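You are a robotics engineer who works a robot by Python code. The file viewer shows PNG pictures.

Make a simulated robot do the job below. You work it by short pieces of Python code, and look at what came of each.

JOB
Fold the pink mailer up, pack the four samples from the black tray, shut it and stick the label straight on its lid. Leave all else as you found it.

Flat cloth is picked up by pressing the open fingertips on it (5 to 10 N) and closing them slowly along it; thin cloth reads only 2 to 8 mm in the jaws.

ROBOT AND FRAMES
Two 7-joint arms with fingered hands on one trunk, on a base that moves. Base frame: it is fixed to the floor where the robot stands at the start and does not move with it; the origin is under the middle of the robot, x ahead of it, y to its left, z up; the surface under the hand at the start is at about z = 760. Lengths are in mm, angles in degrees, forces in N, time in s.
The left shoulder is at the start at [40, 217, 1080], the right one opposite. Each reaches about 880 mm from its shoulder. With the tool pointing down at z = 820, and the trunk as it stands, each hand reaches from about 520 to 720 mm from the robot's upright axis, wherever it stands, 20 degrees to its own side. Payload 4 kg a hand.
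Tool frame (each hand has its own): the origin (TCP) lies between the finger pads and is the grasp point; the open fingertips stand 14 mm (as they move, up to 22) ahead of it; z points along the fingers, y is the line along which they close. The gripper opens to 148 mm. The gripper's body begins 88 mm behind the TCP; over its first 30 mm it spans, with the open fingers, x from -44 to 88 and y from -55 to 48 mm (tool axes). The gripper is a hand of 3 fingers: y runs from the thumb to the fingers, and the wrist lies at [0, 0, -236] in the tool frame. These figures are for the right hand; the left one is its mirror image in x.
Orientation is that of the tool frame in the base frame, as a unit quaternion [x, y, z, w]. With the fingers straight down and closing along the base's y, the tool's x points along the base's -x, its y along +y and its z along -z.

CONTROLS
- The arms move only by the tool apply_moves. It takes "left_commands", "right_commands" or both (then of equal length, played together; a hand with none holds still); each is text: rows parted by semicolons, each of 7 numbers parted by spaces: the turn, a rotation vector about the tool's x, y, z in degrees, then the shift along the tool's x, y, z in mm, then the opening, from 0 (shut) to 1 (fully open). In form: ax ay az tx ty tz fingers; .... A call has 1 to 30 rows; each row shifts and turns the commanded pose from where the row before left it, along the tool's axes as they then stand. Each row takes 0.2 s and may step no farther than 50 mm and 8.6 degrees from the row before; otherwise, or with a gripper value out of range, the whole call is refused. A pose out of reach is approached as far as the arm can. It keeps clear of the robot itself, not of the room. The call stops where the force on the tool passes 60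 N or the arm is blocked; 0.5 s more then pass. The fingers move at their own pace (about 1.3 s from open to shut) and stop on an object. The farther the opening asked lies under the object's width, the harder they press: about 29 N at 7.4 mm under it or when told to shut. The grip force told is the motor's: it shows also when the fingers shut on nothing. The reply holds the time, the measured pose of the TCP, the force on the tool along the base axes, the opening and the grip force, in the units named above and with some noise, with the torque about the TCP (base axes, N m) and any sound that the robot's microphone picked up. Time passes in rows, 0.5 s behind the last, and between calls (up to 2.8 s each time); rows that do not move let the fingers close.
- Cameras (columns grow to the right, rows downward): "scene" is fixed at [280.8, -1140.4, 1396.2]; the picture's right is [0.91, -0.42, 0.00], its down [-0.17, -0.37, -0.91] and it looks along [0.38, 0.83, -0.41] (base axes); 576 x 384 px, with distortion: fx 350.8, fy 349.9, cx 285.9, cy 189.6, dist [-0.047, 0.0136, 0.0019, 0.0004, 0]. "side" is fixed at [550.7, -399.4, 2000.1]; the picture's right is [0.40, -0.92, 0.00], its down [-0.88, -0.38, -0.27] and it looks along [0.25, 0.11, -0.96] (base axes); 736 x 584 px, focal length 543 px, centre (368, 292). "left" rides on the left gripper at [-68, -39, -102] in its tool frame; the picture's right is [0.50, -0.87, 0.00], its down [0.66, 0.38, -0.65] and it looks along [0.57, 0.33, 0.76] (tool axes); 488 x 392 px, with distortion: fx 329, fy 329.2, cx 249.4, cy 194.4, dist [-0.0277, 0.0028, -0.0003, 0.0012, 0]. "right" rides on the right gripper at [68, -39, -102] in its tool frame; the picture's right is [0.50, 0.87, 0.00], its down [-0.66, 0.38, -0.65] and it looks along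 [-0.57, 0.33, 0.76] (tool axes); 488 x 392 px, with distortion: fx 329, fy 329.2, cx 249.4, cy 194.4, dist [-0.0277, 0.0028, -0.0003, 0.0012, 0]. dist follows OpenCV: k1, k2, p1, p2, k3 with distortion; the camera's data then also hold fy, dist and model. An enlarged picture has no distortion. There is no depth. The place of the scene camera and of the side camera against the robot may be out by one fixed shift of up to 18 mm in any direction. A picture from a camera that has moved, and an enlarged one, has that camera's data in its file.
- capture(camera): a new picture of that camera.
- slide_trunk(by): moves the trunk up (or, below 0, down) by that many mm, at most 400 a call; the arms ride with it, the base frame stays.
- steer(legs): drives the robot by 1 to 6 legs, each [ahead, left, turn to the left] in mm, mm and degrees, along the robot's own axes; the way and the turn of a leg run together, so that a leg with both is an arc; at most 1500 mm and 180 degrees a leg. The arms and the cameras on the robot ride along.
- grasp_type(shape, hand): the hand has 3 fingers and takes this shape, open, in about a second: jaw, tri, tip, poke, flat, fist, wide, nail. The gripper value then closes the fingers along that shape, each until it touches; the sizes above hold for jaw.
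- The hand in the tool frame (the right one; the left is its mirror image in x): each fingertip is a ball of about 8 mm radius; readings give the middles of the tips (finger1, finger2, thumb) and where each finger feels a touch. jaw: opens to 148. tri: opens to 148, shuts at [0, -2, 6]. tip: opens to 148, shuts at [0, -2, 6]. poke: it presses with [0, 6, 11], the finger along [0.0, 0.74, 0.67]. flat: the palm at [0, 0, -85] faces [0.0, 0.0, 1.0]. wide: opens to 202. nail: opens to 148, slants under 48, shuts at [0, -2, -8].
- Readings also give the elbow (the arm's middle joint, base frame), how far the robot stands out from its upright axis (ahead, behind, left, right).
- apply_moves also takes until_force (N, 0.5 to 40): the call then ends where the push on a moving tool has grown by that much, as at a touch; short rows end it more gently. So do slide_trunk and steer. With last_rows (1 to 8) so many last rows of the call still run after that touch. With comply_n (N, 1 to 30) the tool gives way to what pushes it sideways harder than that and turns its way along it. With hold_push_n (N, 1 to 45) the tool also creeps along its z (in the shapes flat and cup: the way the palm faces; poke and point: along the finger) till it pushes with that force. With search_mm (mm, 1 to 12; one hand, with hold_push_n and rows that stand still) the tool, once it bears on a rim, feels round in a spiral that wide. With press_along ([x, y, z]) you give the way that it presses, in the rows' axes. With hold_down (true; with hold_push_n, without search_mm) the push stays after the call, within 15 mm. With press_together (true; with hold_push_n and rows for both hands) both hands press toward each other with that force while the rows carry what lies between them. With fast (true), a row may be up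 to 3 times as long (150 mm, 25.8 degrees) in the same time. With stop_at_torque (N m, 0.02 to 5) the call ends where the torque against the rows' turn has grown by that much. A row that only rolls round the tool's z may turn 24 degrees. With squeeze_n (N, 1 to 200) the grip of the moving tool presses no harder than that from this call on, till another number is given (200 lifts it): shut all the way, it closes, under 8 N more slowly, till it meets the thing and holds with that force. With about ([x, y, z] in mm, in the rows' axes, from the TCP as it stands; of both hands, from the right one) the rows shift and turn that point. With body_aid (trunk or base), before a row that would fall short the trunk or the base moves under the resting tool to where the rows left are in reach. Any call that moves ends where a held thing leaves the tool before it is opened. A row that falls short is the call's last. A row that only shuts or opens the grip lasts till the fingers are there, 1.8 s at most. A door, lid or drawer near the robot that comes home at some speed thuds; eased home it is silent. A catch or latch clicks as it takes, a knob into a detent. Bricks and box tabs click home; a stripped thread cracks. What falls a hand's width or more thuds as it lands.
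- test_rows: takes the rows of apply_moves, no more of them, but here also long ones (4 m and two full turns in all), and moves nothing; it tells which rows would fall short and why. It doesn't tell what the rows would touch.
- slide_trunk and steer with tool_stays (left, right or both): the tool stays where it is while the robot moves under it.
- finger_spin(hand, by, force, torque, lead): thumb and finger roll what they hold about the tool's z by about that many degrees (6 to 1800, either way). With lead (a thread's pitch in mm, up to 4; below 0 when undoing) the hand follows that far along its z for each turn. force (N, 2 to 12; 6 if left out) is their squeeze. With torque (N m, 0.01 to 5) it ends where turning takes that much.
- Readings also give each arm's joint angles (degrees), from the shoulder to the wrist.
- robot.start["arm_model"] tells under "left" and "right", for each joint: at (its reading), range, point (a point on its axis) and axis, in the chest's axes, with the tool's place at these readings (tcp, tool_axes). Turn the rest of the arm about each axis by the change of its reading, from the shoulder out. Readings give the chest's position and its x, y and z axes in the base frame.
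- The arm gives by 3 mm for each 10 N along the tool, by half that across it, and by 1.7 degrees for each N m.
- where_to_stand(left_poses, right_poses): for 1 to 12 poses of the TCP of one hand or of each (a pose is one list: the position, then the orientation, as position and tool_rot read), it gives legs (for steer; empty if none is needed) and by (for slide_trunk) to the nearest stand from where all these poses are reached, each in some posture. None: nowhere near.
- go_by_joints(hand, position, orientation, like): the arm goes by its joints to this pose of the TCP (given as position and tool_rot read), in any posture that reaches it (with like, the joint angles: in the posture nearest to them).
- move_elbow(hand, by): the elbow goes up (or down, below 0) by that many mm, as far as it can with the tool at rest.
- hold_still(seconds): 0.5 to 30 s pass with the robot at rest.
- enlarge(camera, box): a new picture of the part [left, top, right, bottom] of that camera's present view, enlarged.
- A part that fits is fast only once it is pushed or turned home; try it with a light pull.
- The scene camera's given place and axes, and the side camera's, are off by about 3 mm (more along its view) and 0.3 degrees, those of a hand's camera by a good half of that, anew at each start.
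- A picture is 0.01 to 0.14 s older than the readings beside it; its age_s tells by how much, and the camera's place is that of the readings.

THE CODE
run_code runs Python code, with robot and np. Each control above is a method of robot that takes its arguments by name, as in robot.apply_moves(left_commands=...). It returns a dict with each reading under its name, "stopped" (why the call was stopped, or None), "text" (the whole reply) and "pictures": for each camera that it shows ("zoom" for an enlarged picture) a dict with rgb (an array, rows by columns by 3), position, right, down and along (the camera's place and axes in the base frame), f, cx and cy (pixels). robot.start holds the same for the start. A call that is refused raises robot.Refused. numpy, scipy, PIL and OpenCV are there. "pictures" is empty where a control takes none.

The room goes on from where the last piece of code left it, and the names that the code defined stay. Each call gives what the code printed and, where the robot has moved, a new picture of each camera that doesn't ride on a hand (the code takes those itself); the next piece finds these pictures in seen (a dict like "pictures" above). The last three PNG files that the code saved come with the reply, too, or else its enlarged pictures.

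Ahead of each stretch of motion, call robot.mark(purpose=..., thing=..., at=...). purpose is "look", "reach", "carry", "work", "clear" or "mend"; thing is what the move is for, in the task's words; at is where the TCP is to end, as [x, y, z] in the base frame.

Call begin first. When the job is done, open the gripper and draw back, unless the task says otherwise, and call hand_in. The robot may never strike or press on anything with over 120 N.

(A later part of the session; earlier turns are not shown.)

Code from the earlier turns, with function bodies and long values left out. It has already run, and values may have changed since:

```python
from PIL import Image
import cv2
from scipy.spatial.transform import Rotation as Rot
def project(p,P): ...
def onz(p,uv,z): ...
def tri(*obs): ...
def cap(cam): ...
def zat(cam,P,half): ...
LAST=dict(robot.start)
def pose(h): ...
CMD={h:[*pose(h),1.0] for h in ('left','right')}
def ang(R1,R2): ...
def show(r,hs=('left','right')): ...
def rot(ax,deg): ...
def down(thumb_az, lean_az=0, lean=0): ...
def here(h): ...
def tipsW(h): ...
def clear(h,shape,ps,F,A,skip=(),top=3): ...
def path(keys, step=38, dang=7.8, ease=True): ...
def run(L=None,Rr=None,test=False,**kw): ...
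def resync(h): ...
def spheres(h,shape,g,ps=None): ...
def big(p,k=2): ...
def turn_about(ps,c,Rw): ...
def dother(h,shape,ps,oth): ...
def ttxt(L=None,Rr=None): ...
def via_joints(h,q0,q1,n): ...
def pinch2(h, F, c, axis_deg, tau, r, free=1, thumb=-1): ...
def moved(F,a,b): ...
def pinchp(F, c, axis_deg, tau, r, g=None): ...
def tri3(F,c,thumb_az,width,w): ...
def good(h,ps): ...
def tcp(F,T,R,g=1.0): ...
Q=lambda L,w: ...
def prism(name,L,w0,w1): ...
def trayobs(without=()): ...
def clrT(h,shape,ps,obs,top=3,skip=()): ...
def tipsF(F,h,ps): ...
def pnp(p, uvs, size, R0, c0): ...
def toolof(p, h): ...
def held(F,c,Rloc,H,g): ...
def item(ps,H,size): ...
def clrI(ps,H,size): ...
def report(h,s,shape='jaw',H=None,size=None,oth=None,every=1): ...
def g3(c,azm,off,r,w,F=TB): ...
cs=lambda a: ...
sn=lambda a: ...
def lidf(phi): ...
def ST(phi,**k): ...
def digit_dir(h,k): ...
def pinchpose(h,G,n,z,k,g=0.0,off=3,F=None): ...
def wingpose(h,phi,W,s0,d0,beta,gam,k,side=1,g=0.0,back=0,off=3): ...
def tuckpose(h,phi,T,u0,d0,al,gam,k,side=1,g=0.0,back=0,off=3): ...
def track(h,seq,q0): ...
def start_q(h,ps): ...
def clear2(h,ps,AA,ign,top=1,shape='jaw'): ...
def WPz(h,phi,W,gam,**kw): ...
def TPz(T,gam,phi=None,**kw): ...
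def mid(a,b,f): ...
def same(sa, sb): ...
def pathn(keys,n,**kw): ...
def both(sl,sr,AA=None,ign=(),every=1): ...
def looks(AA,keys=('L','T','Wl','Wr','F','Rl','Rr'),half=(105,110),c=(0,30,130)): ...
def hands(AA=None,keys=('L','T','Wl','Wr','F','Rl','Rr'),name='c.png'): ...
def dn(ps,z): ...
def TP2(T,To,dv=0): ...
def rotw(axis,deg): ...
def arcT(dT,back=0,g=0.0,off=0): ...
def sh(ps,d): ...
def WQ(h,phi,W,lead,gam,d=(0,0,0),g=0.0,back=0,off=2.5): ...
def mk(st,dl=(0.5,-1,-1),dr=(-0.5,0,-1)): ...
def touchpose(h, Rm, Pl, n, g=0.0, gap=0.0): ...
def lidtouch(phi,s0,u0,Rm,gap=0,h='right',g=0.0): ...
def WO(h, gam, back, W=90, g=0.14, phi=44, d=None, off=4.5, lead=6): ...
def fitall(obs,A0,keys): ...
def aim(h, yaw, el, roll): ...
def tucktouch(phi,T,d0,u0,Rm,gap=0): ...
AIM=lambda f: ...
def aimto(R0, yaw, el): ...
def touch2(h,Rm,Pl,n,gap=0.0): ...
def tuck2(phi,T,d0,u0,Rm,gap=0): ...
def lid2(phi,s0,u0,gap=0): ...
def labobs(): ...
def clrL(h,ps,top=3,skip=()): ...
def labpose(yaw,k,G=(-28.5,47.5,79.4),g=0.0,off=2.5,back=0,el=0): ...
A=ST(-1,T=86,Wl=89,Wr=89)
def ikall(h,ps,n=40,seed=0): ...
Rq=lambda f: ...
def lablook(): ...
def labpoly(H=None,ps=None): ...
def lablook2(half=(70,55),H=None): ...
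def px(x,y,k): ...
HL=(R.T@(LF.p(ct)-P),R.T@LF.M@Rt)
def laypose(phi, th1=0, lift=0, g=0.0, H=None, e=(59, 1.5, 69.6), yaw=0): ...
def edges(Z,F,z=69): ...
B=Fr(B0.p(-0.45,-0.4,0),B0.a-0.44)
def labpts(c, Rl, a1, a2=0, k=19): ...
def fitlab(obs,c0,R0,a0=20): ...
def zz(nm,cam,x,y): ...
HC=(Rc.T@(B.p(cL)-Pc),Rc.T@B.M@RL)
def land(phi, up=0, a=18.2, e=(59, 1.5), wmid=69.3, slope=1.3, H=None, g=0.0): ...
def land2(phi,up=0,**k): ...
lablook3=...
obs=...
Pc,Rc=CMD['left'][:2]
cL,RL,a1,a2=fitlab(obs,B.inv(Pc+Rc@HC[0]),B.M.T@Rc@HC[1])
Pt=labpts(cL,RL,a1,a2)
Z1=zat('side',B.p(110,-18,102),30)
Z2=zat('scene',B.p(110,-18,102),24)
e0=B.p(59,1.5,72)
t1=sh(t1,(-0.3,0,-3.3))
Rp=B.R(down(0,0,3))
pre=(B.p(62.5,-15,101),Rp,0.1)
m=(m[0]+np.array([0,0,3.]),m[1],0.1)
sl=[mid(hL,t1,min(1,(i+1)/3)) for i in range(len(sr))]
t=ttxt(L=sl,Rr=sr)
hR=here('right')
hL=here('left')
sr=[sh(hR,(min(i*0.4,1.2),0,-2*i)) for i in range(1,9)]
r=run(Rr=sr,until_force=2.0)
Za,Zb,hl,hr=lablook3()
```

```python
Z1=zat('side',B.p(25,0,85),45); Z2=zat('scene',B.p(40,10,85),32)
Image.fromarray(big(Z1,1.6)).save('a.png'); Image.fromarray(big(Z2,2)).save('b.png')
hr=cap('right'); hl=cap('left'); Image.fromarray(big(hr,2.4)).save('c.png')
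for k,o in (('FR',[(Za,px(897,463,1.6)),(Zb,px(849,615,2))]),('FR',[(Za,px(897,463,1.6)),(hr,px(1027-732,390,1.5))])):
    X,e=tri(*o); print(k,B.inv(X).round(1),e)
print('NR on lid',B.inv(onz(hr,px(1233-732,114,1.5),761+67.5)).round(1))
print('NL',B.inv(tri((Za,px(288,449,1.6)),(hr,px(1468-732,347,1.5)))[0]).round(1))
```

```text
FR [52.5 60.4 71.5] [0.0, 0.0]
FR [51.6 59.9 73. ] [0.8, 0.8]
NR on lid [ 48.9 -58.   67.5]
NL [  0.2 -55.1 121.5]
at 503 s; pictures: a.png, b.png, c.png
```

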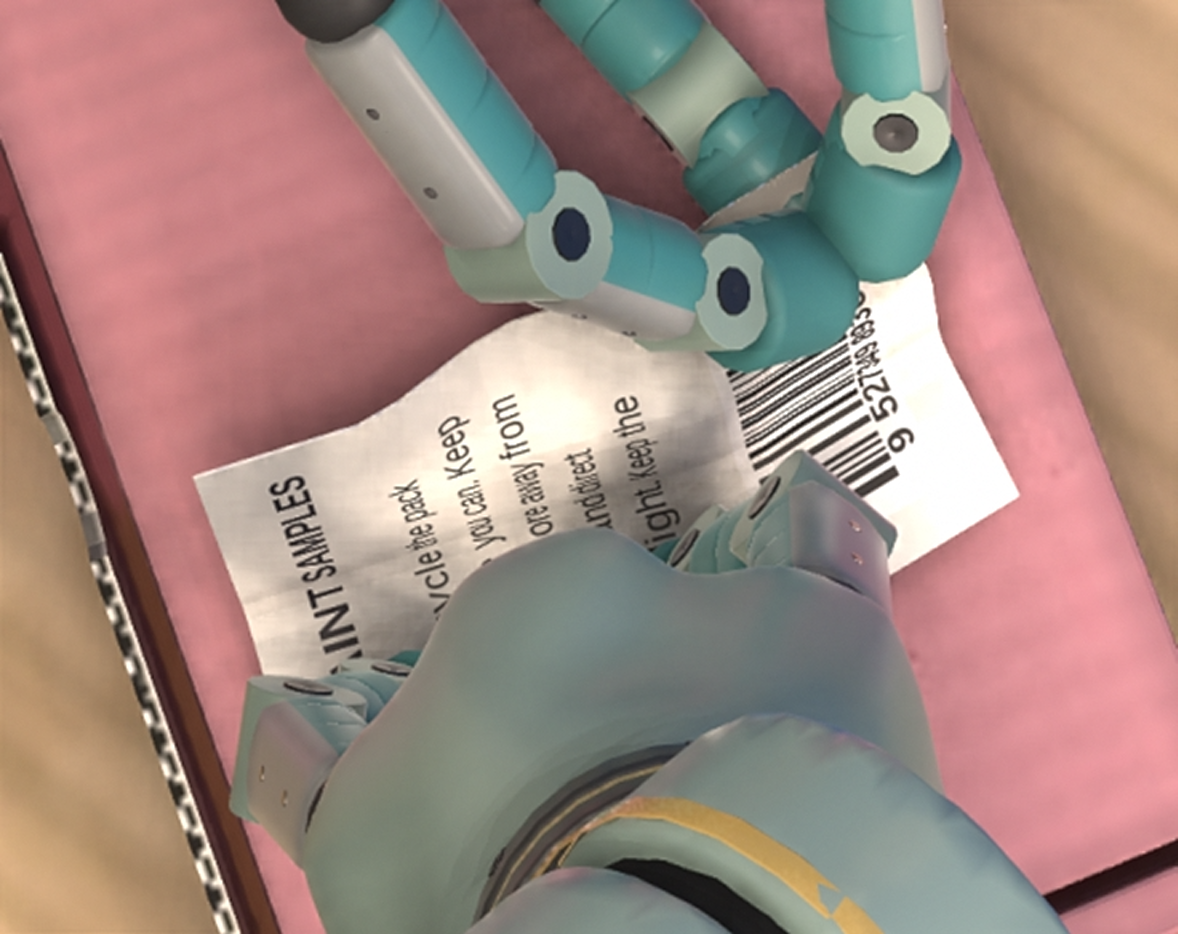

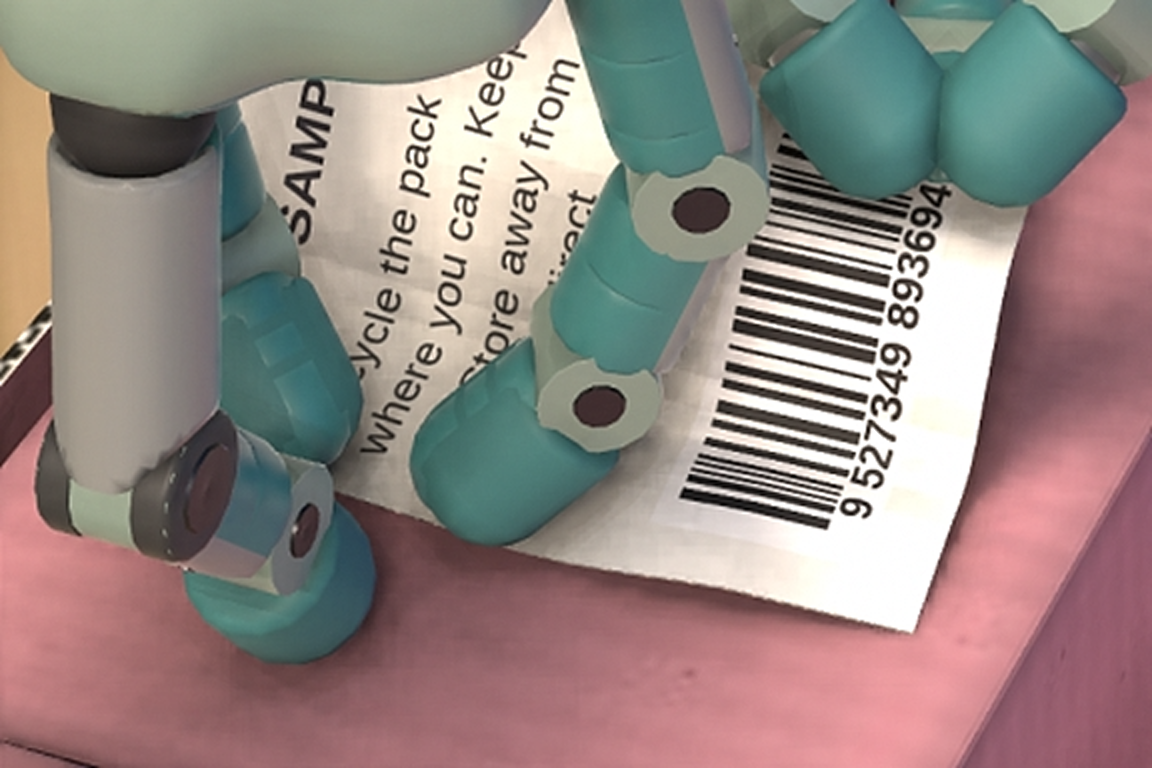

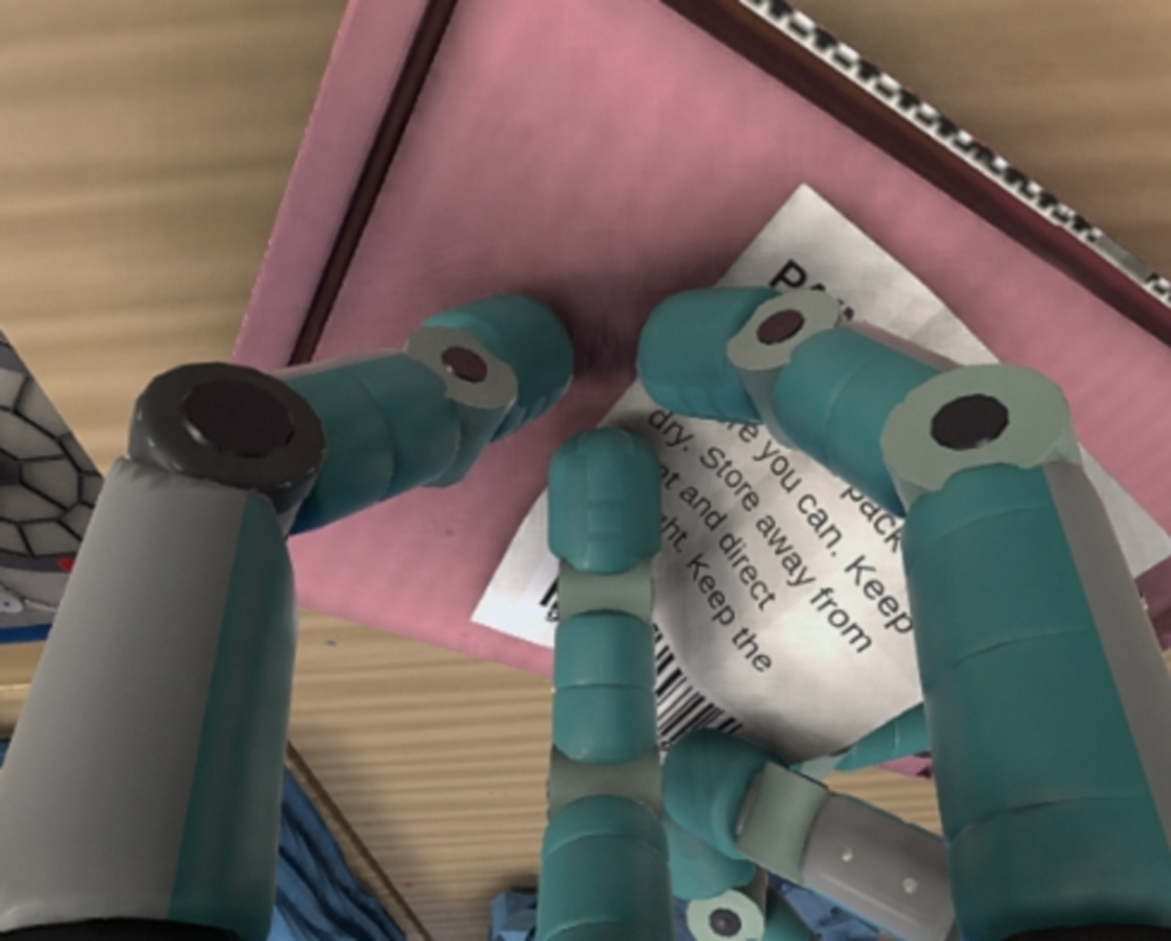

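```python
def lidw(v): return 68.6+0.032*(v-1.5)
def onlid(p,uv,h=0):
    X=B.inv(onz(p,uv,761+68.6+h)); return B.inv(onz(p,uv,761+lidw(X[1])+h))
for h in (0,2,4):
    print('h',h)
    print(' right cam',[onlid(hr,px(x,y,2.4),h).round(1).tolist() for x,y in ((803,184),(718,286),(638,378),(596,425),(546,492),(505,550),(470,620))])
    print(' scene',[onlid(Z2,px(x,y,2),h).round(1).tolist() for x,y in ((340,493),(440,522),(505,545),(570,562),(680,583),(800,610),(914,632))])
    print(' side',[onlid(Z1,px(x,y,1.6),h).round(1).tolist() for x,y in ((893,571),(1020,496))])
```

```text
h 0
 right cam [[48.2, -57.7, 66.7], [49.7, -37.2, 67.3], [51.9, -15.1, 68.1], [53.3, -2.3, 68.5], [53.8, 17.1, 69.1], [53.9, 36.1, 69.7], [51.0, 61.2, 70.6]]
 scene [[52.3, -21.7, 67.9], [52.9, -6.7, 68.3], [54.0, 3.3, 68.7], [54.2, 12.7, 69.0], [53.1, 27.9, 69.4], [52.6, 44.5, 70.0], [51.5, 59.9, 70.4]]
 side [[56.0, 38.2, 69.8], [53.0, 60.4, 70.5]]
h 2
 right cam [[49.2, -58.1, 68.7], [50.6, -37.9, 69.3], [52.8, -16.3, 70.0], [54.2, -3.7, 70.4], [54.7, 15.5, 71.1], [54.8, 34.1, 71.7], [51.9, 58.8, 72.5]]
 scene [[54.3, -20.5, 69.9], [54.9, -5.5, 70.4], [56.0, 4.4, 70.7], [56.1, 13.8, 71.0], [55.0, 28.9, 71.5], [54.5, 45.5, 72.0], [53.5, 60.8, 72.5]]
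 side [[55.7, 38.1, 71.8], [52.7, 60.2, 72.5]]
h 4
 right cam [[50.1, -58.6, 70.7], [51.6, -38.7, 71.3], [53.7, -17.4, 72.0], [55.0, -5.0, 72.4], [55.5, 13.8, 73.0], [55.6, 32.1, 73.6], [52.8, 56.3, 74.4]]
 scene [[56.3, -19.3, 71.9], [56.9, -4.4, 72.4], [58.0, 5.6, 72.7], [58.1, 14.9, 73.0], [57.0, 30.0, 73.5], [56.5, 46.5, 74.0], [55.5, 61.7, 74.5]]
 side [[55.4, 38.0, 73.8], [52.4, 60.1, 74.5]]
at 503 s; pictures: none, as the robot has not moved
```

```python
print(resync('right'))
hR=here('right'); k1=sh(hR,(4,0,3)); wait=(B.p(86,-12,105),B.R(down(0,0,20)),0.1)
sr=path([hR,k1,wait],step=9,dang=4.5); both(None,sr); t=ttxt(Rr=sr); print(t)
if t=='OK':
    robot.mark(purpose='mend',thing='label',at=[float(x) for x in wait[0]])
    r=run(Rr=sr); show(r)
    Za,Zb,hl,hr=lablook3()
```

```text
[ 0.5 -0.4  0.3]
0 [ -2.  41. 109.] [  96   28 -121   93   18   12   69] 0 [(7.7, 'th2.0', 'L')] | [ 68. -15.  90.] [ 95  29 -95  95 126 -99   8] 0 [(4.6, 'th0.0', 'L')] 27.4
1 [ -2.  41. 109.] [  96   28 -121   93   18   12   69] 0 [(7.7, 'th2.0', 'L')] | [ 74. -15.  95.] [ 93  33 -93  96 126 -96   5] 0 [(8.1, 'th0.0', 'L')] 37.9
2 [ -2.  41. 109.] [  96   28 -121   93   18   12   69] 0 [(7.7, 'th2.0', 'L')] | [ 80. -14.  99.] [ 92  36 -90  97 126 -94   1] 0 [(11.5, 'th0.0', 'L')] 46.2
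3 [ -2.  41. 109.] [  96   28 -121   93   18   12   69] 0 [(7.7, 'th2.0', 'L')] | [ 84. -13. 103.] [ 90  38 -87  97 126 -92  -2] 0 [(14.4, 'th0.0', 'L')] 53.5
4 [ -2.  41. 109.] [  96   28 -121   93   18   12   69] 0 [(7.7, 'th2.0', 'L')] | [ 86. -12. 105.] [ 89  40 -86  97 126 -90  -4] 0 [(15.8, 'th0.0', 'L')] 56.0
OK
stopped: None t 505.1
left P [519.5, -530.9, 868.9] F [-0.3, 0.7, 0.0] T [0.0, 0.01, -0.04] w 0.4 g 9.7 q [97.0, 29.0, -121.0, 94.0, 18.0, 12.0, 69.0]
right P [422.7, -553.7, 865.5] F [-0.3, -1.0, -0.2] T [-0.02, 0.01, 0.0] w 14.1 g 0.1 q [89.0, 39.0, -86.0, 97.0, 126.0, -90.0, -4.0]
   left_touch : [None, None, [-0.1, -2.2, 5.8]]
   right joints allow a turn about the tool's z of : [220.0, -210.0]
at 505 s; pictures: scene, side, a.png, b.png, c.png
```

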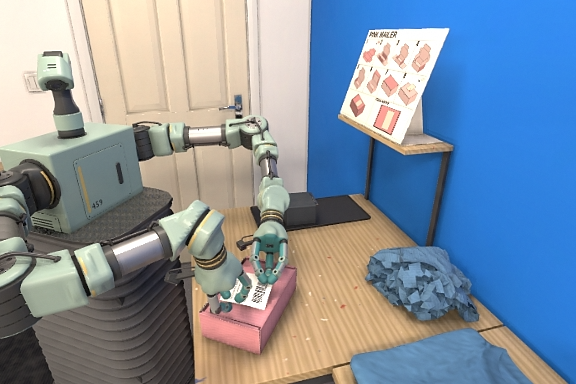

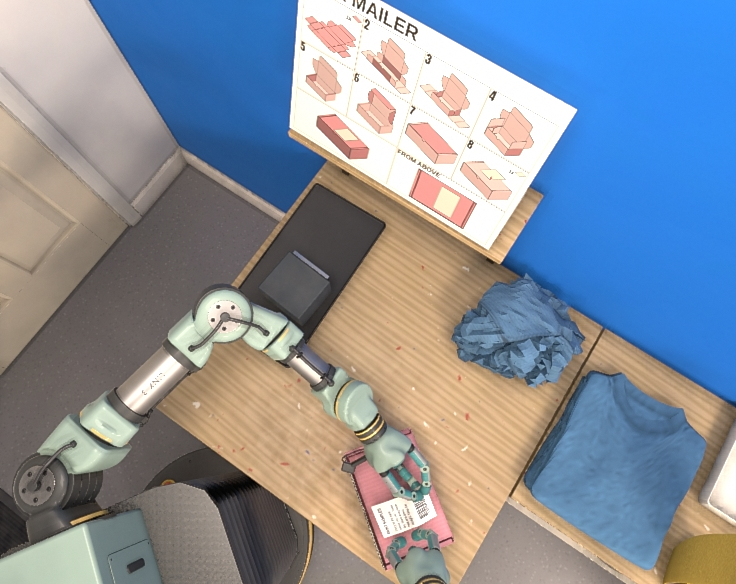

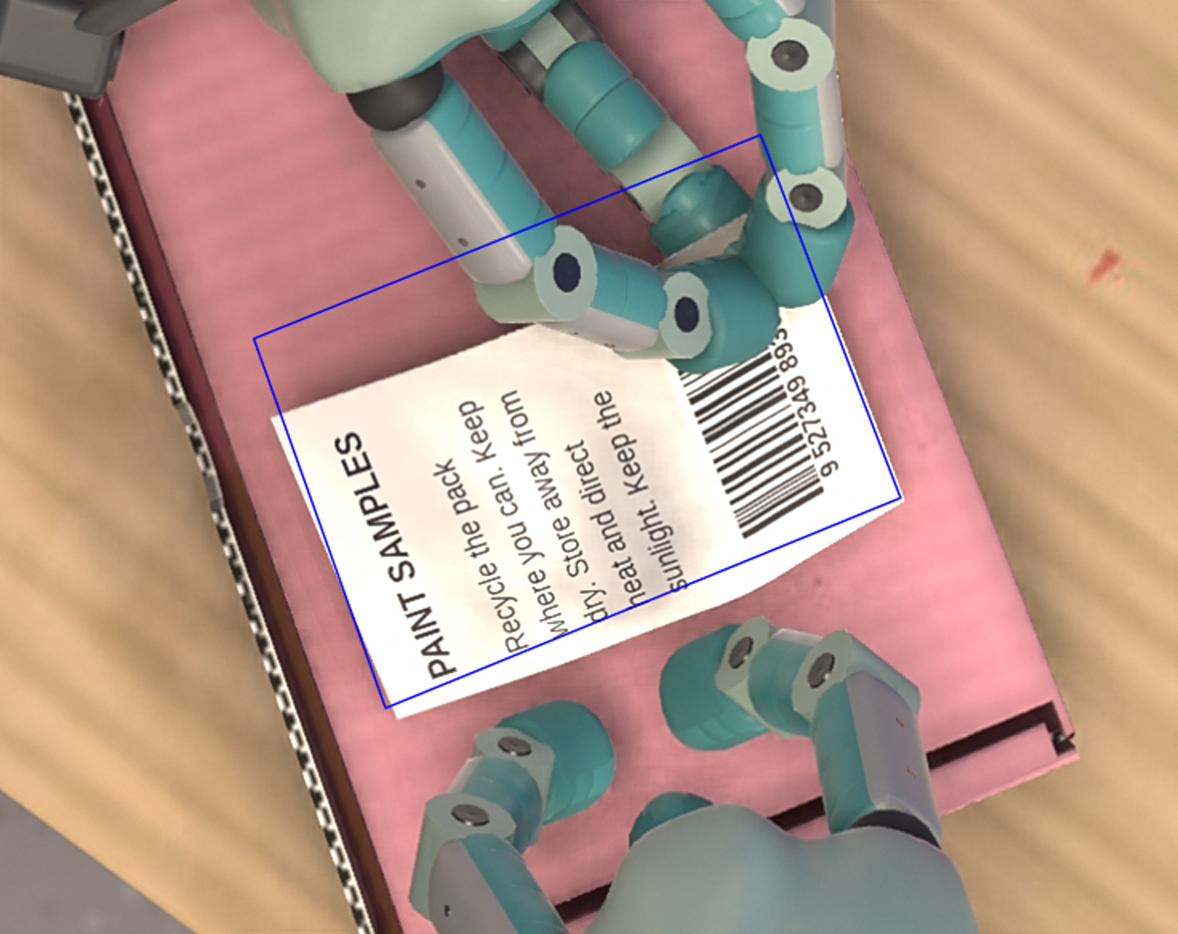

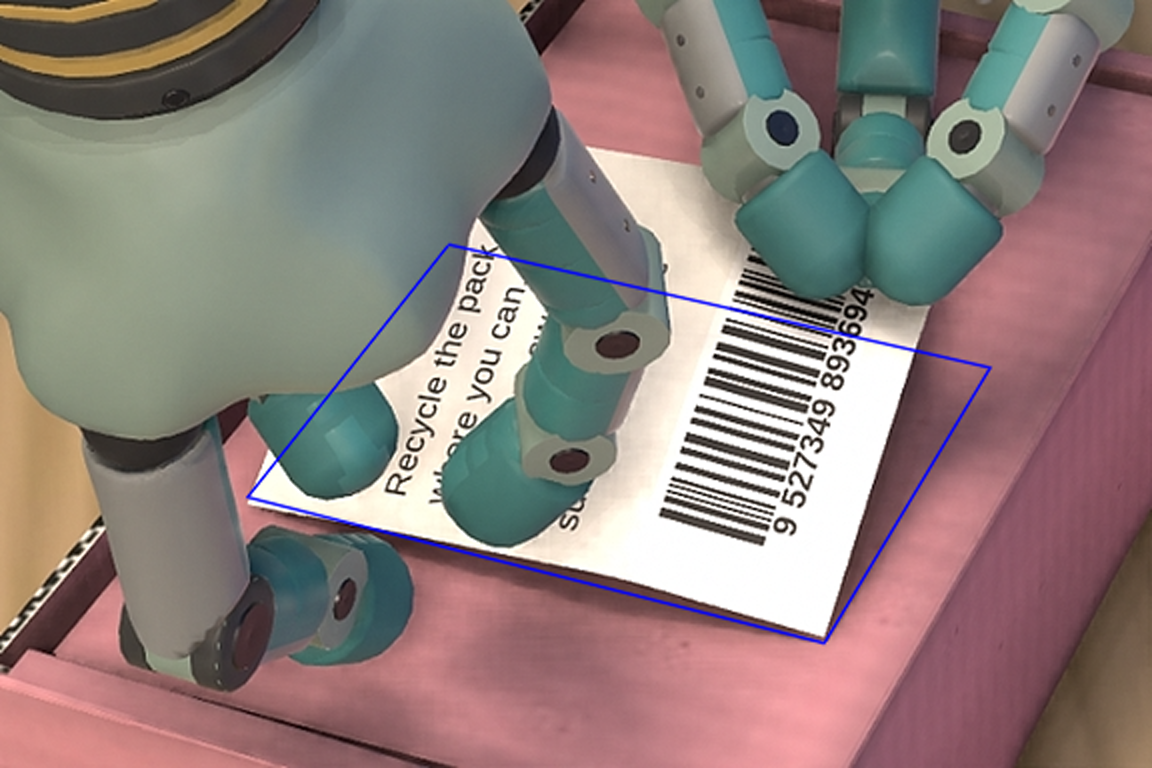

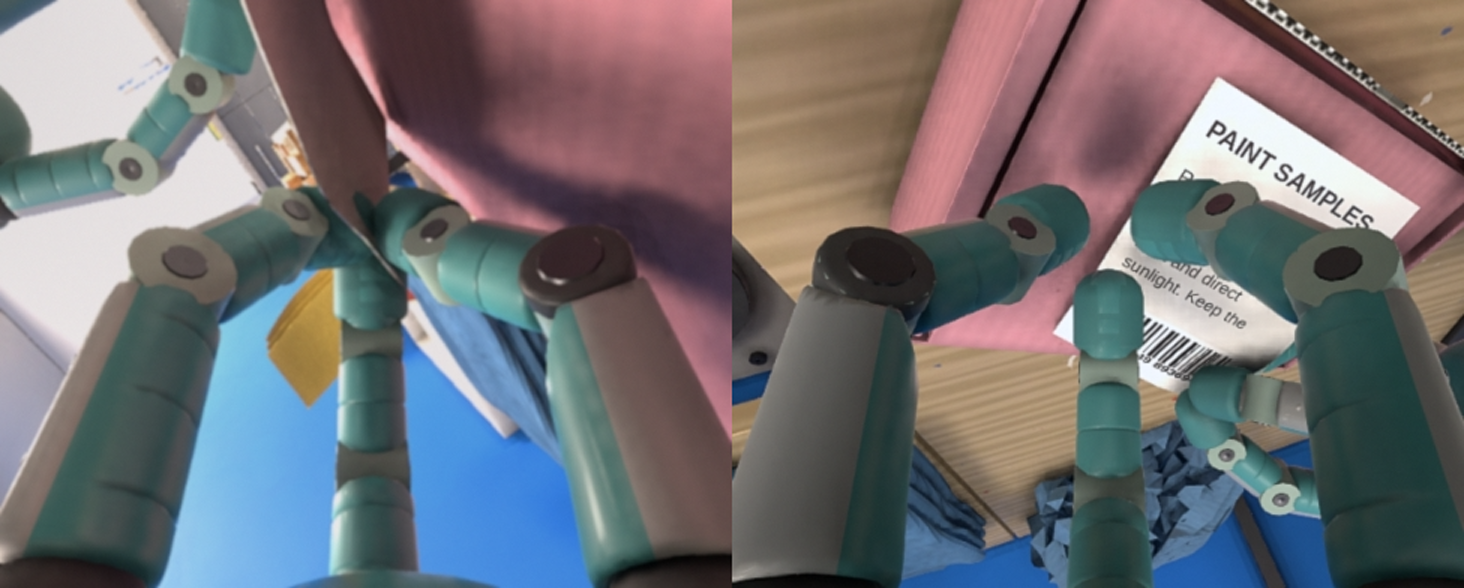

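```python
obs=[(Za,'NL',px(271,417,1.6),1),(Za,'NR',px(397,719,1.6),1),(Za,'FR',px(903,502,1.6),1),(Za,'KR',px(742,597,1.6),0.4),(Zb,'FR',px(827,638,2),1),(Zb,'KR',px(595,565,2),0.3),(Zb,'NR',px(246,504,2),1),
     (hr,'NR',px(1217-732,77,1.5),0.6),(hr,'NL',px(1418-732,207,1.5),0.6),(hr,'FR',px(1054-732,332,1.5),0.4)]
P,R=pose('left'); Pc,Rc=CMD['left'][:2]
cL,RL,a1,a2=fitlab(obs,B.inv(Pc+Rc@HC[0]),B.M.T@Rc@HC[1])
Pt=labpts(cL,RL,a1,a2)
for k,v in Pt.items(): print(k,v.round(1),'above lid',round(v[2]-lidw(v[1]),1))
print('y axis of the tab in the tool: hover',HC[1][:,1].round(3),'now',(Rc.T@B.M@RL[:,1]).round(3),'at pick-up',HL[1][:,1].round(3))
print('x axis',HC[1][:,0].round(3),(Rc.T@B.M@RL[:,0]).round(3))
pin_cam=cL+RL@np.array([-26.4,46.2,0]); print('pinch',pin_cam.round(1),Rc.T@(B.p(pin_cam)-Pc),R.T@(B.p(pin_cam)-P))
```

```text
res [0.2 0.2 0.4 0.3 0.7 1.1 0.3 0.6 0.5 0.7] bend [18.1  0. ] c [33.   1.3 98.9] yaw,th1,phi [ 7.  -8.5 29.2]
FR [59.4 58.6 72.1] above lid 1.7
KR [64.  21.3 77.7] above lid 8.5
MR [ 62.8 -16.4  72.9] above lid 4.8
NR [ 61.6 -54.1  68. ] above lid 1.2
NL [ -4.9 -56.7 104.7] above lid 38.0
ML [ -3.7 -19.  109.6] above lid 41.6
KL [ -2.5  18.7 114.4] above lid 45.3
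FL [ -7.1  56.  108.8] above lid 38.5
y axis of the tab in the tool: hover [0.966 0.018 0.257] now [0.969 0.019 0.247] at pick-up [0.962 0.038 0.27 ]
x axis [-0.253 -0.118  0.96 ] [-0.244 -0.105  0.964]
pinch [  4.4  45.8 104.8] [ 2.09775874 -0.3942551   8.1024332 ] [3.51584275 0.24703034 7.3815046 ]
at 505 s; pictures: none, as the robot has not moved
```

```python
yt=np.array([0.966,0.02,0.255]); yt/=np.linalg.norm(yt); xt=np.array([-0.255,0,0.966]); xt-=yt*(xt@yt); xt/=np.linalg.norm(xt); FT=np.array([xt,yt,np.cross(xt,yt)]).T
pp=np.array([0,-2,5.3]); offw=B.p(4.1,45.8,103.7)-(Pc+Rc@pp); print('camera minus command',(B.M.T@offw).round(1), 'flap now',Rot.from_matrix(B.M.T@Rc@FT).as_euler('ZXY',degrees=True).round(1))
def flap(p,u,v,h,yaw=0,th=1.8,g=0.):
    R=B.M@rot('w',yaw)@rot('u',th)@rot('v',p)@FT.T; return (B.p(u,v,lidw(v)+h)-offw-R@pp,R,g)
for p,u,h in ((45,-0.3,20.5),(50,0.3,18),(55,1,17)):
    fin=flap(p,u,47.5,h); s=path([here('left'),fin],step=4,dang=3.6); Qs,e,mg=track('left',s,LAST['left_joint angles'])
    print(p,len(s),Qs[-1].round(),round(e,1),round(mg),clear('left','jaw',fin,B,A,top=2),dother('left','jaw',fin,spheres('right','jaw',0.1)),ttxt(L=s))
fin=flap(50,0.3,47.5,18); s=path([here('left'),fin],step=4,dang=3.6); both(s,None)
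```

```text
camera minus command [ 2.   3.2 -0.9] flap now [ 6.5 -8.6 23.1]
45 8 [ 113.   15. -141.   93.   15.   11.   73.] 0.2 6 [(7.5, 'th0.0', 'L'), (7.8, 'th0.5', 'L')] 57.5 OK
50 9 [ 116.   10. -145.   93.   15.   11.   76.] 0.6 2 [(5.3, 'th0.0', 'L'), (6.6, 'th0.5', 'L')] 55.9 OK
55 11 [ 118.    7. -145.   92.   -6.   11.   98.] 12.5 2 [(4.7, 'th0.0', 'L'), (6.9, 'th0.5', 'L')] 53.8 OK
0 [ -2.  42. 107.] [  99   27 -124   93   18   12   70] 0 [(8.4, 'th2.0', 'L')] | [ 86. -12. 105.] [ 89  40 -86  97 126 -90  -4] 0 [(15.8, 'th0.0', 'L')] 56.2
1 [ -2.  42. 105.] [ 102   25 -128   93   17   12   71] 0 [(9.2, 'th2.0', 'L')] | [ 86. -12. 105.] [ 89  40 -86  97 126 -90  -4] 0 [(15.8, 'th0.0', 'L')] 56.4
2 [ -2.  42. 104.] [ 105   23 -131   93   17   12   72] 0 [(10.1, 'th2.0', 'L')] | [ 86. -12. 105.] [ 89  40 -86  97 126 -90  -4] 0 [(15.8, 'th0.0', 'L')] 56.6
3 [ -3.  42. 102.] [ 107   21 -133   93   17   11   72] 0 [(11.1, 'th2.0', 'L')] | [ 86. -12. 105.] [ 89  40 -86  97 126 -90  -4] 0 [(15.8, 'th0.0', 'L')] 57.0
4 [ -3.  42. 100.] [ 109   19 -136   93   16   11   73] 0 [(10.2, 'th0.5', 'L')] | [ 86. -12. 105.] [ 89  40 -86  97 126 -90  -4] 0 [(15.8, 'th0.0', 'L')] 57.1
5 [-3. 42. 98.] [ 111   16 -139   93   16   11   74] 0 [(9.1, 'th0.5', 'L')] | [ 86. -12. 105.] [ 89  40 -86  97 126 -90  -4] 0 [(15.8, 'th0.0', 'L')] 57.3
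6 [-3. 43. 97.] [ 114   14 -141   93   16   11   75] 0 [(7.7, 'th0.0', 'L')] | [ 86. -12. 105.] [ 89  40 -86  97 126 -90  -4] 0 [(15.8, 'th0.0', 'L')] 57.7
7 [-3. 43. 95.] [ 115   11 -144   93   16   11   75] 0 [(6.1, 'th0.0', 'L')] | [ 86. -12. 105.] [ 89  40 -86  97 126 -90  -4] 0 [(15.8, 'th0.0', 'L')] 57.7
8 [-3. 43. 94.] [ 116   10 -145   93   15   11   76] 1 [(5.3, 'th0.0', 'L')] | [ 86. -12. 105.] [ 89  40 -86  97 126 -90  -4] 0 [(15.8, 'th0.0', 'L')] 57.7
at 505 s; pictures: scene, side
```

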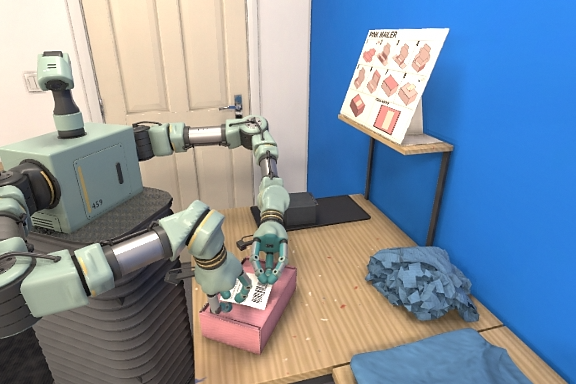

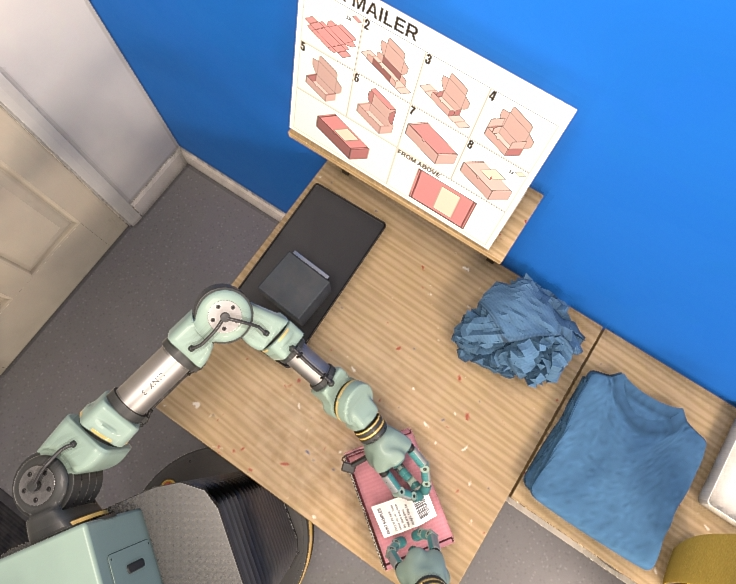

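```python
fin=flap(46,0.0,47.5,20); s=path([here('left'),fin],step=4,dang=3.2); t=ttxt(L=s); print(t)
if t=='OK':
    robot.mark(purpose='carry',thing='label',at=[float(x) for x in fin[0]])
    r=run(L=s,until_force=6); show(r,('left',)); print(B.inv(pose('left')[0]).round(1),B.inv(CMD['left'][0]).round(1),ang(pose('left')[1],CMD['left'][1]))
    Za,Zb,hl,hr=lablook3()
```

```text
OK
stopped: None t 507.4
left P [523.8, -529.4, 856.9] F [-0.6, 0.0, 0.0] T [0.03, 0.0, -0.01] w 0.4 g 10.3 q [114.0, 14.0, -142.0, 94.0, 15.0, 10.0, 73.0]
   left_touch : [None, None, [0.7, -1.8, 7.1]]
   left joints allow a turn about the tool's z of : [310.0, -120.0]
[-4.9 42.2 95.9] [-4.1 42.9 96.1] 0.4082183119837381
at 507 s; pictures: scene, side, a.png, b.png, c.png
```

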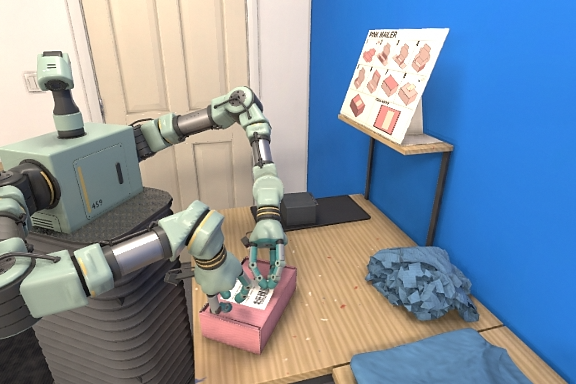

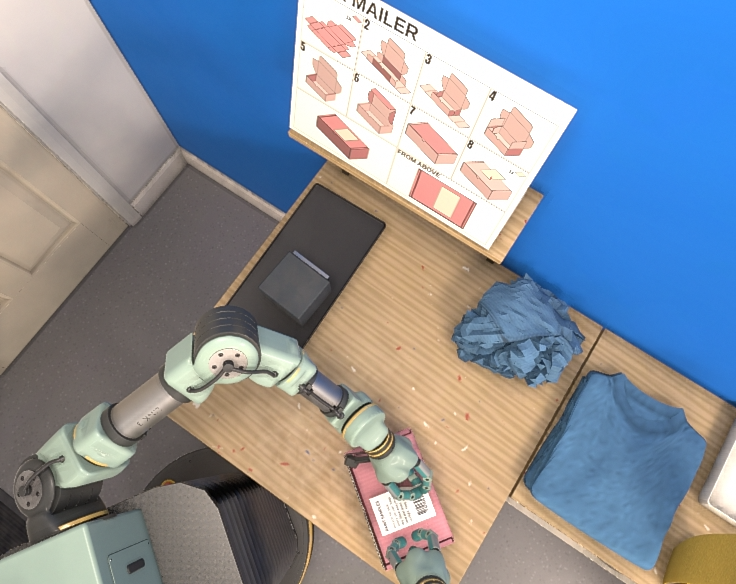

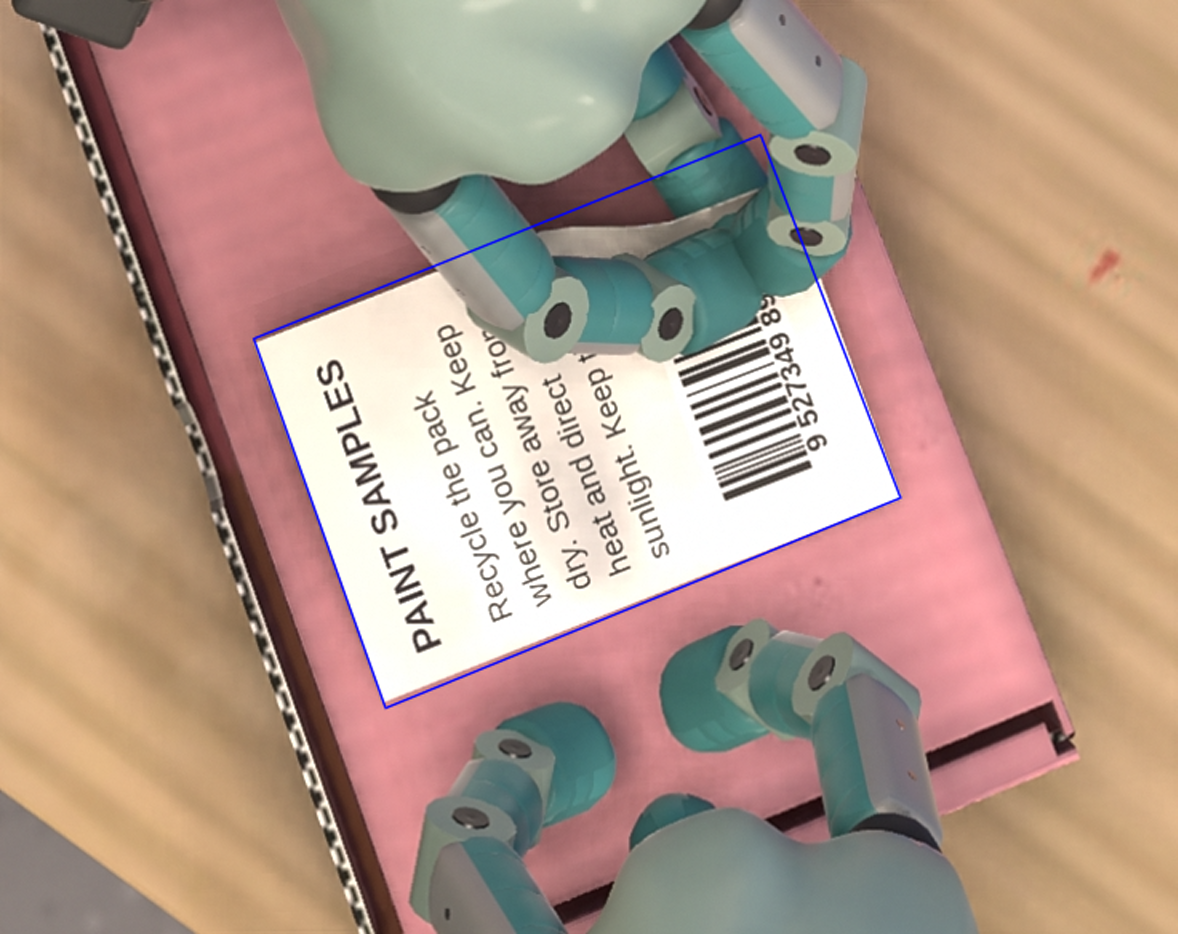

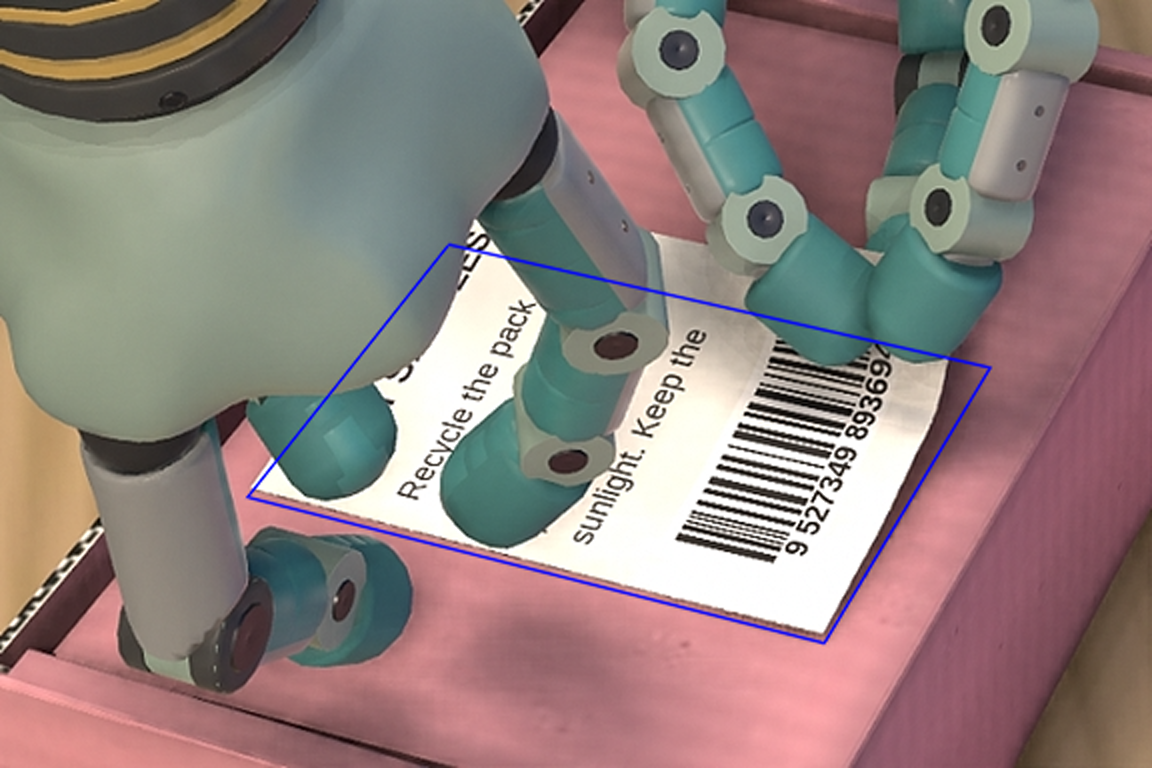

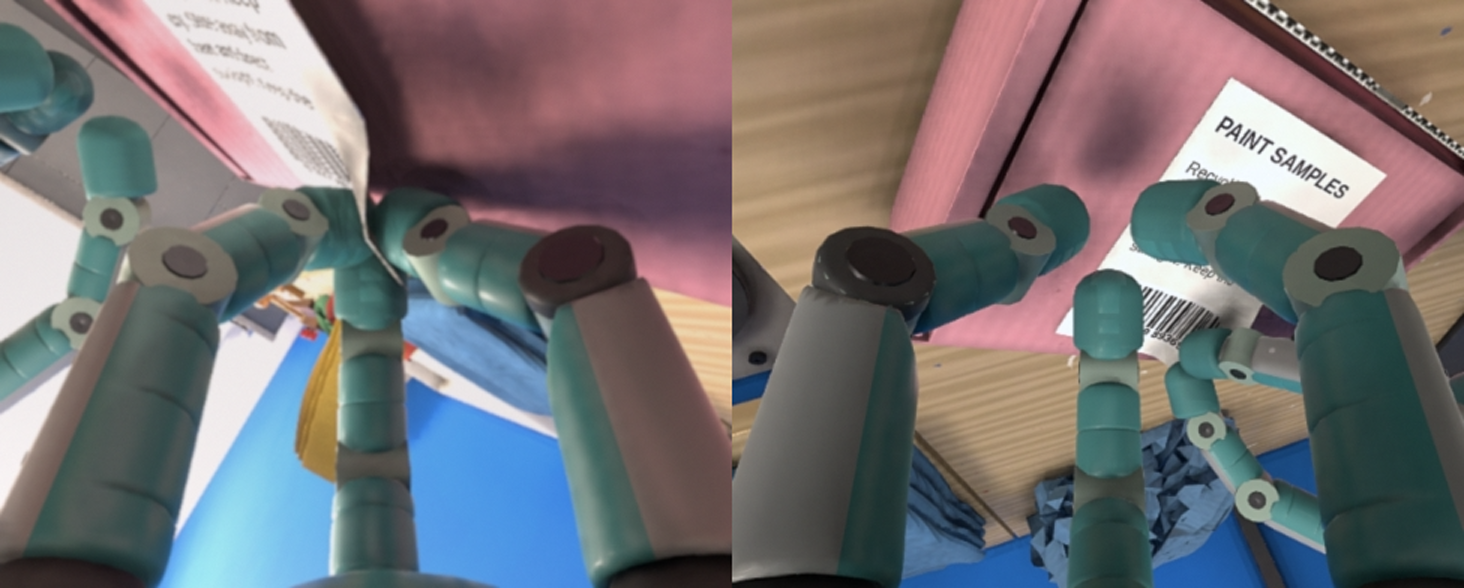

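```python
for k,o in (('FR',[(Za,px(901,497,1.6)),(Zb,px(826,635,2))]),('NR',[(Za,px(386,702,1.6)),(Zb,px(251,491,2))]),('NR',[(Za,px(386,702,1.6)),(hr,px(1228-732,78,1.5))]),('NL',[(Za,px(255,343,1.6)),(hr,px(1385-732,176,1.5))])):
    X,e=tri(*o); X=B.inv(X); print(k,X.round(1),e,'above lid',round(X[2]-lidw(X[1]),1))
RP=B.R(down(0,-90,1.8)); rr=34; gP=(rr-8)/74
def presspose(uf,h,v=1.5): return (B.p(uf+rr/2,v,lidw(v)+14+h),RP,gP)
pre=presspose(47,9); m=mid(here('right'),pre,0.55); m=(m[0]+np.array([0,0,3.]),m[1],gP)
sr=path([here('right'),m,pre],step=12,dang=5); both(None,sr); both(None,[presspose(47,0)]); print(ttxt(Rr=sr))
for uf in (21,-4,-30,-55): both([flap(46,-200,47,200)],[presspose(uf,0)])
```

```text
FR [58.7 58.7 71.9] [0.1, 0.1] above lid 1.4
NR [ 58.1 -55.1  67.4] [0.1, 0.1] above lid 0.6
NR [ 57.7 -55.4  68.4] [0.5, 0.5] above lid 1.7
NL [-17.2 -55.4  81.3] [0.3, 0.3] above lid 14.5
0 [-4. 43. 96.] [ 114   14 -141   93   15   11   73] 0 [(7.1, 'th0.0', 'L')] | [ 81.  -9. 104.] [ 91  37 -89  96 126 -93  -1] 0 [(13.2, 'th0.0', 'Ir')] 48.2
1 [-4. 43. 96.] [ 114   14 -141   93   15   11   73] 0 [(7.1, 'th0.0', 'L')] | [ 76.  -6. 102.] [ 93  33 -91  95 125 -96   3] 0 [(10.5, 'th0.0', 'Ir')] 37.9
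2 [-4. 43. 96.] [ 114   14 -141   93   15   11   73] 0 [(7.1, 'th0.0', 'L')] | [71. -3. 99.] [ 95  30 -94  94 125 -98   6] 0 [(9.6, 'th0.0', 'Ir')] 30.3
3 [-4. 43. 96.] [ 114   14 -141   93   15   11   73] 0 [(7.1, 'th0.0', 'L')] | [66. -0. 94.] [  96   27  -96   92  125 -100    8] 0 [(8.5, 'th0.0', 'L')] 24.1
4 [-4. 43. 96.] [ 114   14 -141   93   15   11   73] 0 [(7.1, 'th0.0', 'L')] | [64.  1. 92.] [  96   25  -98   91  125 -101    9] 0 [(6.6, 'f10.0', 'L')] 20.5
0 [-4. 43. 96.] [ 114   14 -141   93   15   11   73] 0 [(7.1, 'th0.0', 'L')] | [64.  1. 83.] [  95   25  -98   91  124 -101    9] 0 [(-2.4, 'f10.0', 'L')] 18.3
OK
0 [-204.   42.  276.] [ 134   37 -145   87  -21   51   82] 0 [(205.9, 'th0.0', 'Rl')] | [38.  1. 83.] [  95   21  -98   89  124 -101   11] 0 [(-2.4, 'f10.0', 'L')] 166.7
0 [-204.   42.  276.] [ 134   37 -145   87  -21   51   82] 0 [(205.9, 'th0.0', 'Rl')] | [13.  2. 83.] [  95   18  -98   86  125 -100   12] 0 [(-2.4, 'f10.0', 'L')] 142.4
0 [-204.   42.  276.] [ 134   37 -145   87  -21   51   82] 0 [(205.9, 'th0.0', 'Rl')] | [-13.   2.  83.] [  95   14  -98   84  125 -100   12] 0 [(-2.4, 'f10.0', 'L')] 117.2
0 [-204.   42.  276.] [ 134   37 -145   87  -21   51   82] 0 [(205.9, 'th0.0', 'Rl')] | [-38.   2.  83.] [  95   10  -98   80  126 -100   13] 0 [(-2.4, 'f10.0', 'L')] 92.9
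at 507 s; pictures: scene, side
```

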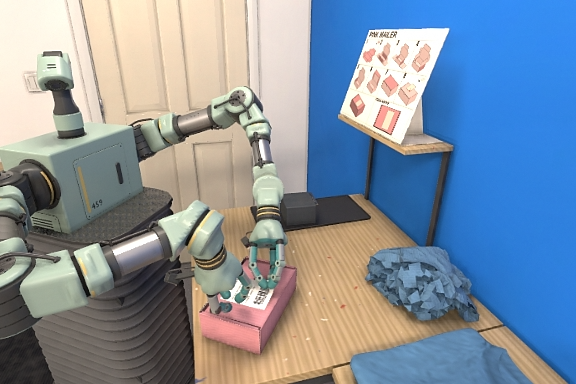

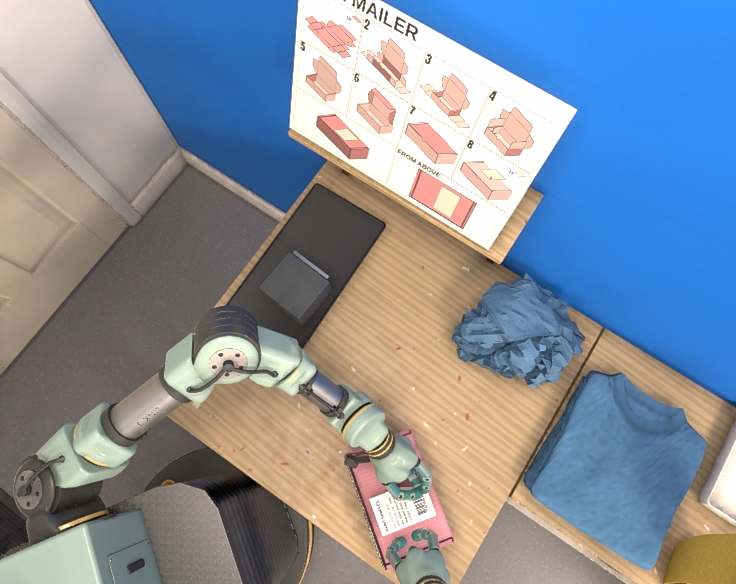

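```python
hL=here('left'); t1=sh(hL,(1.2,0,-2)); sl=[mid(hL,t1,min(1,(i+1)/3)) for i in range(len(sr))]
t=ttxt(L=sl,Rr=sr); print(t)
if t=='OK':
    robot.mark(purpose='work',thing='label',at=[float(x) for x in presspose(47,0)[0]])
    r=run(L=sl,Rr=sr)
    r=run(Rr=[presspose(47,h) for h in (6,3.5,1.5,0,-1.5,-3,-4.5,-6,-7.5,-9)],until_force=12); show(r)
    print(B.inv(pose('left')[0]).round(1),B.inv(pose('right')[0]).round(1),B.inv(CMD['right'][0]).round(1),[B.inv(t).round(1) for t in tipsW('right')])
    Za,Zb,hl,hr=lablook3()
```

```text
OK
stopped: stopped in row 10 (right hand): the force on the tool changed by as much as was asked; the commanded pose now lies on the row's line, as far along as the tool got t 511.3
left P [522.4, -530.8, 853.0] F [-0.7, 1.1, -0.8] T [0.01, 0.02, 0.0] w 0.4 g 9.6 q [114.0, 14.0, -142.0, 94.0, 15.0, 10.0, 73.0]
right P [446.9, -550.9, 846.2] F [-0.2, -1.3, 2.4] T [0.02, -0.03, -0.02] w 50.5 g 0.0 q [96.0, 25.0, -98.0, 91.0, 124.0, -101.0, 9.0]
   left_touch : [None, None, [0.5, -1.7, 5.8]]
   right_touch : [[30.8, 14.8, 15.1], [-29.7, 15.7, 15.5], None]
   right joints allow a turn about the tool's z of : [190.0, -210.0]
   stopped in row 10 (right hand) : the force on the tool changed by as much as was asked; the commanded pose now lies on the row's line, as far along as the tool got
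[-2.9 42.2 92. ] [65.1  3.8 85.2] [65.1  3.8 85.2] [array([ 48.1, -26.2,  78.5]), array([47.5, 33.2, 79.8]), array([98.4,  4.3, 78.2])]
at 511 s; pictures: scene, side, a.png, b.png, c.png
```

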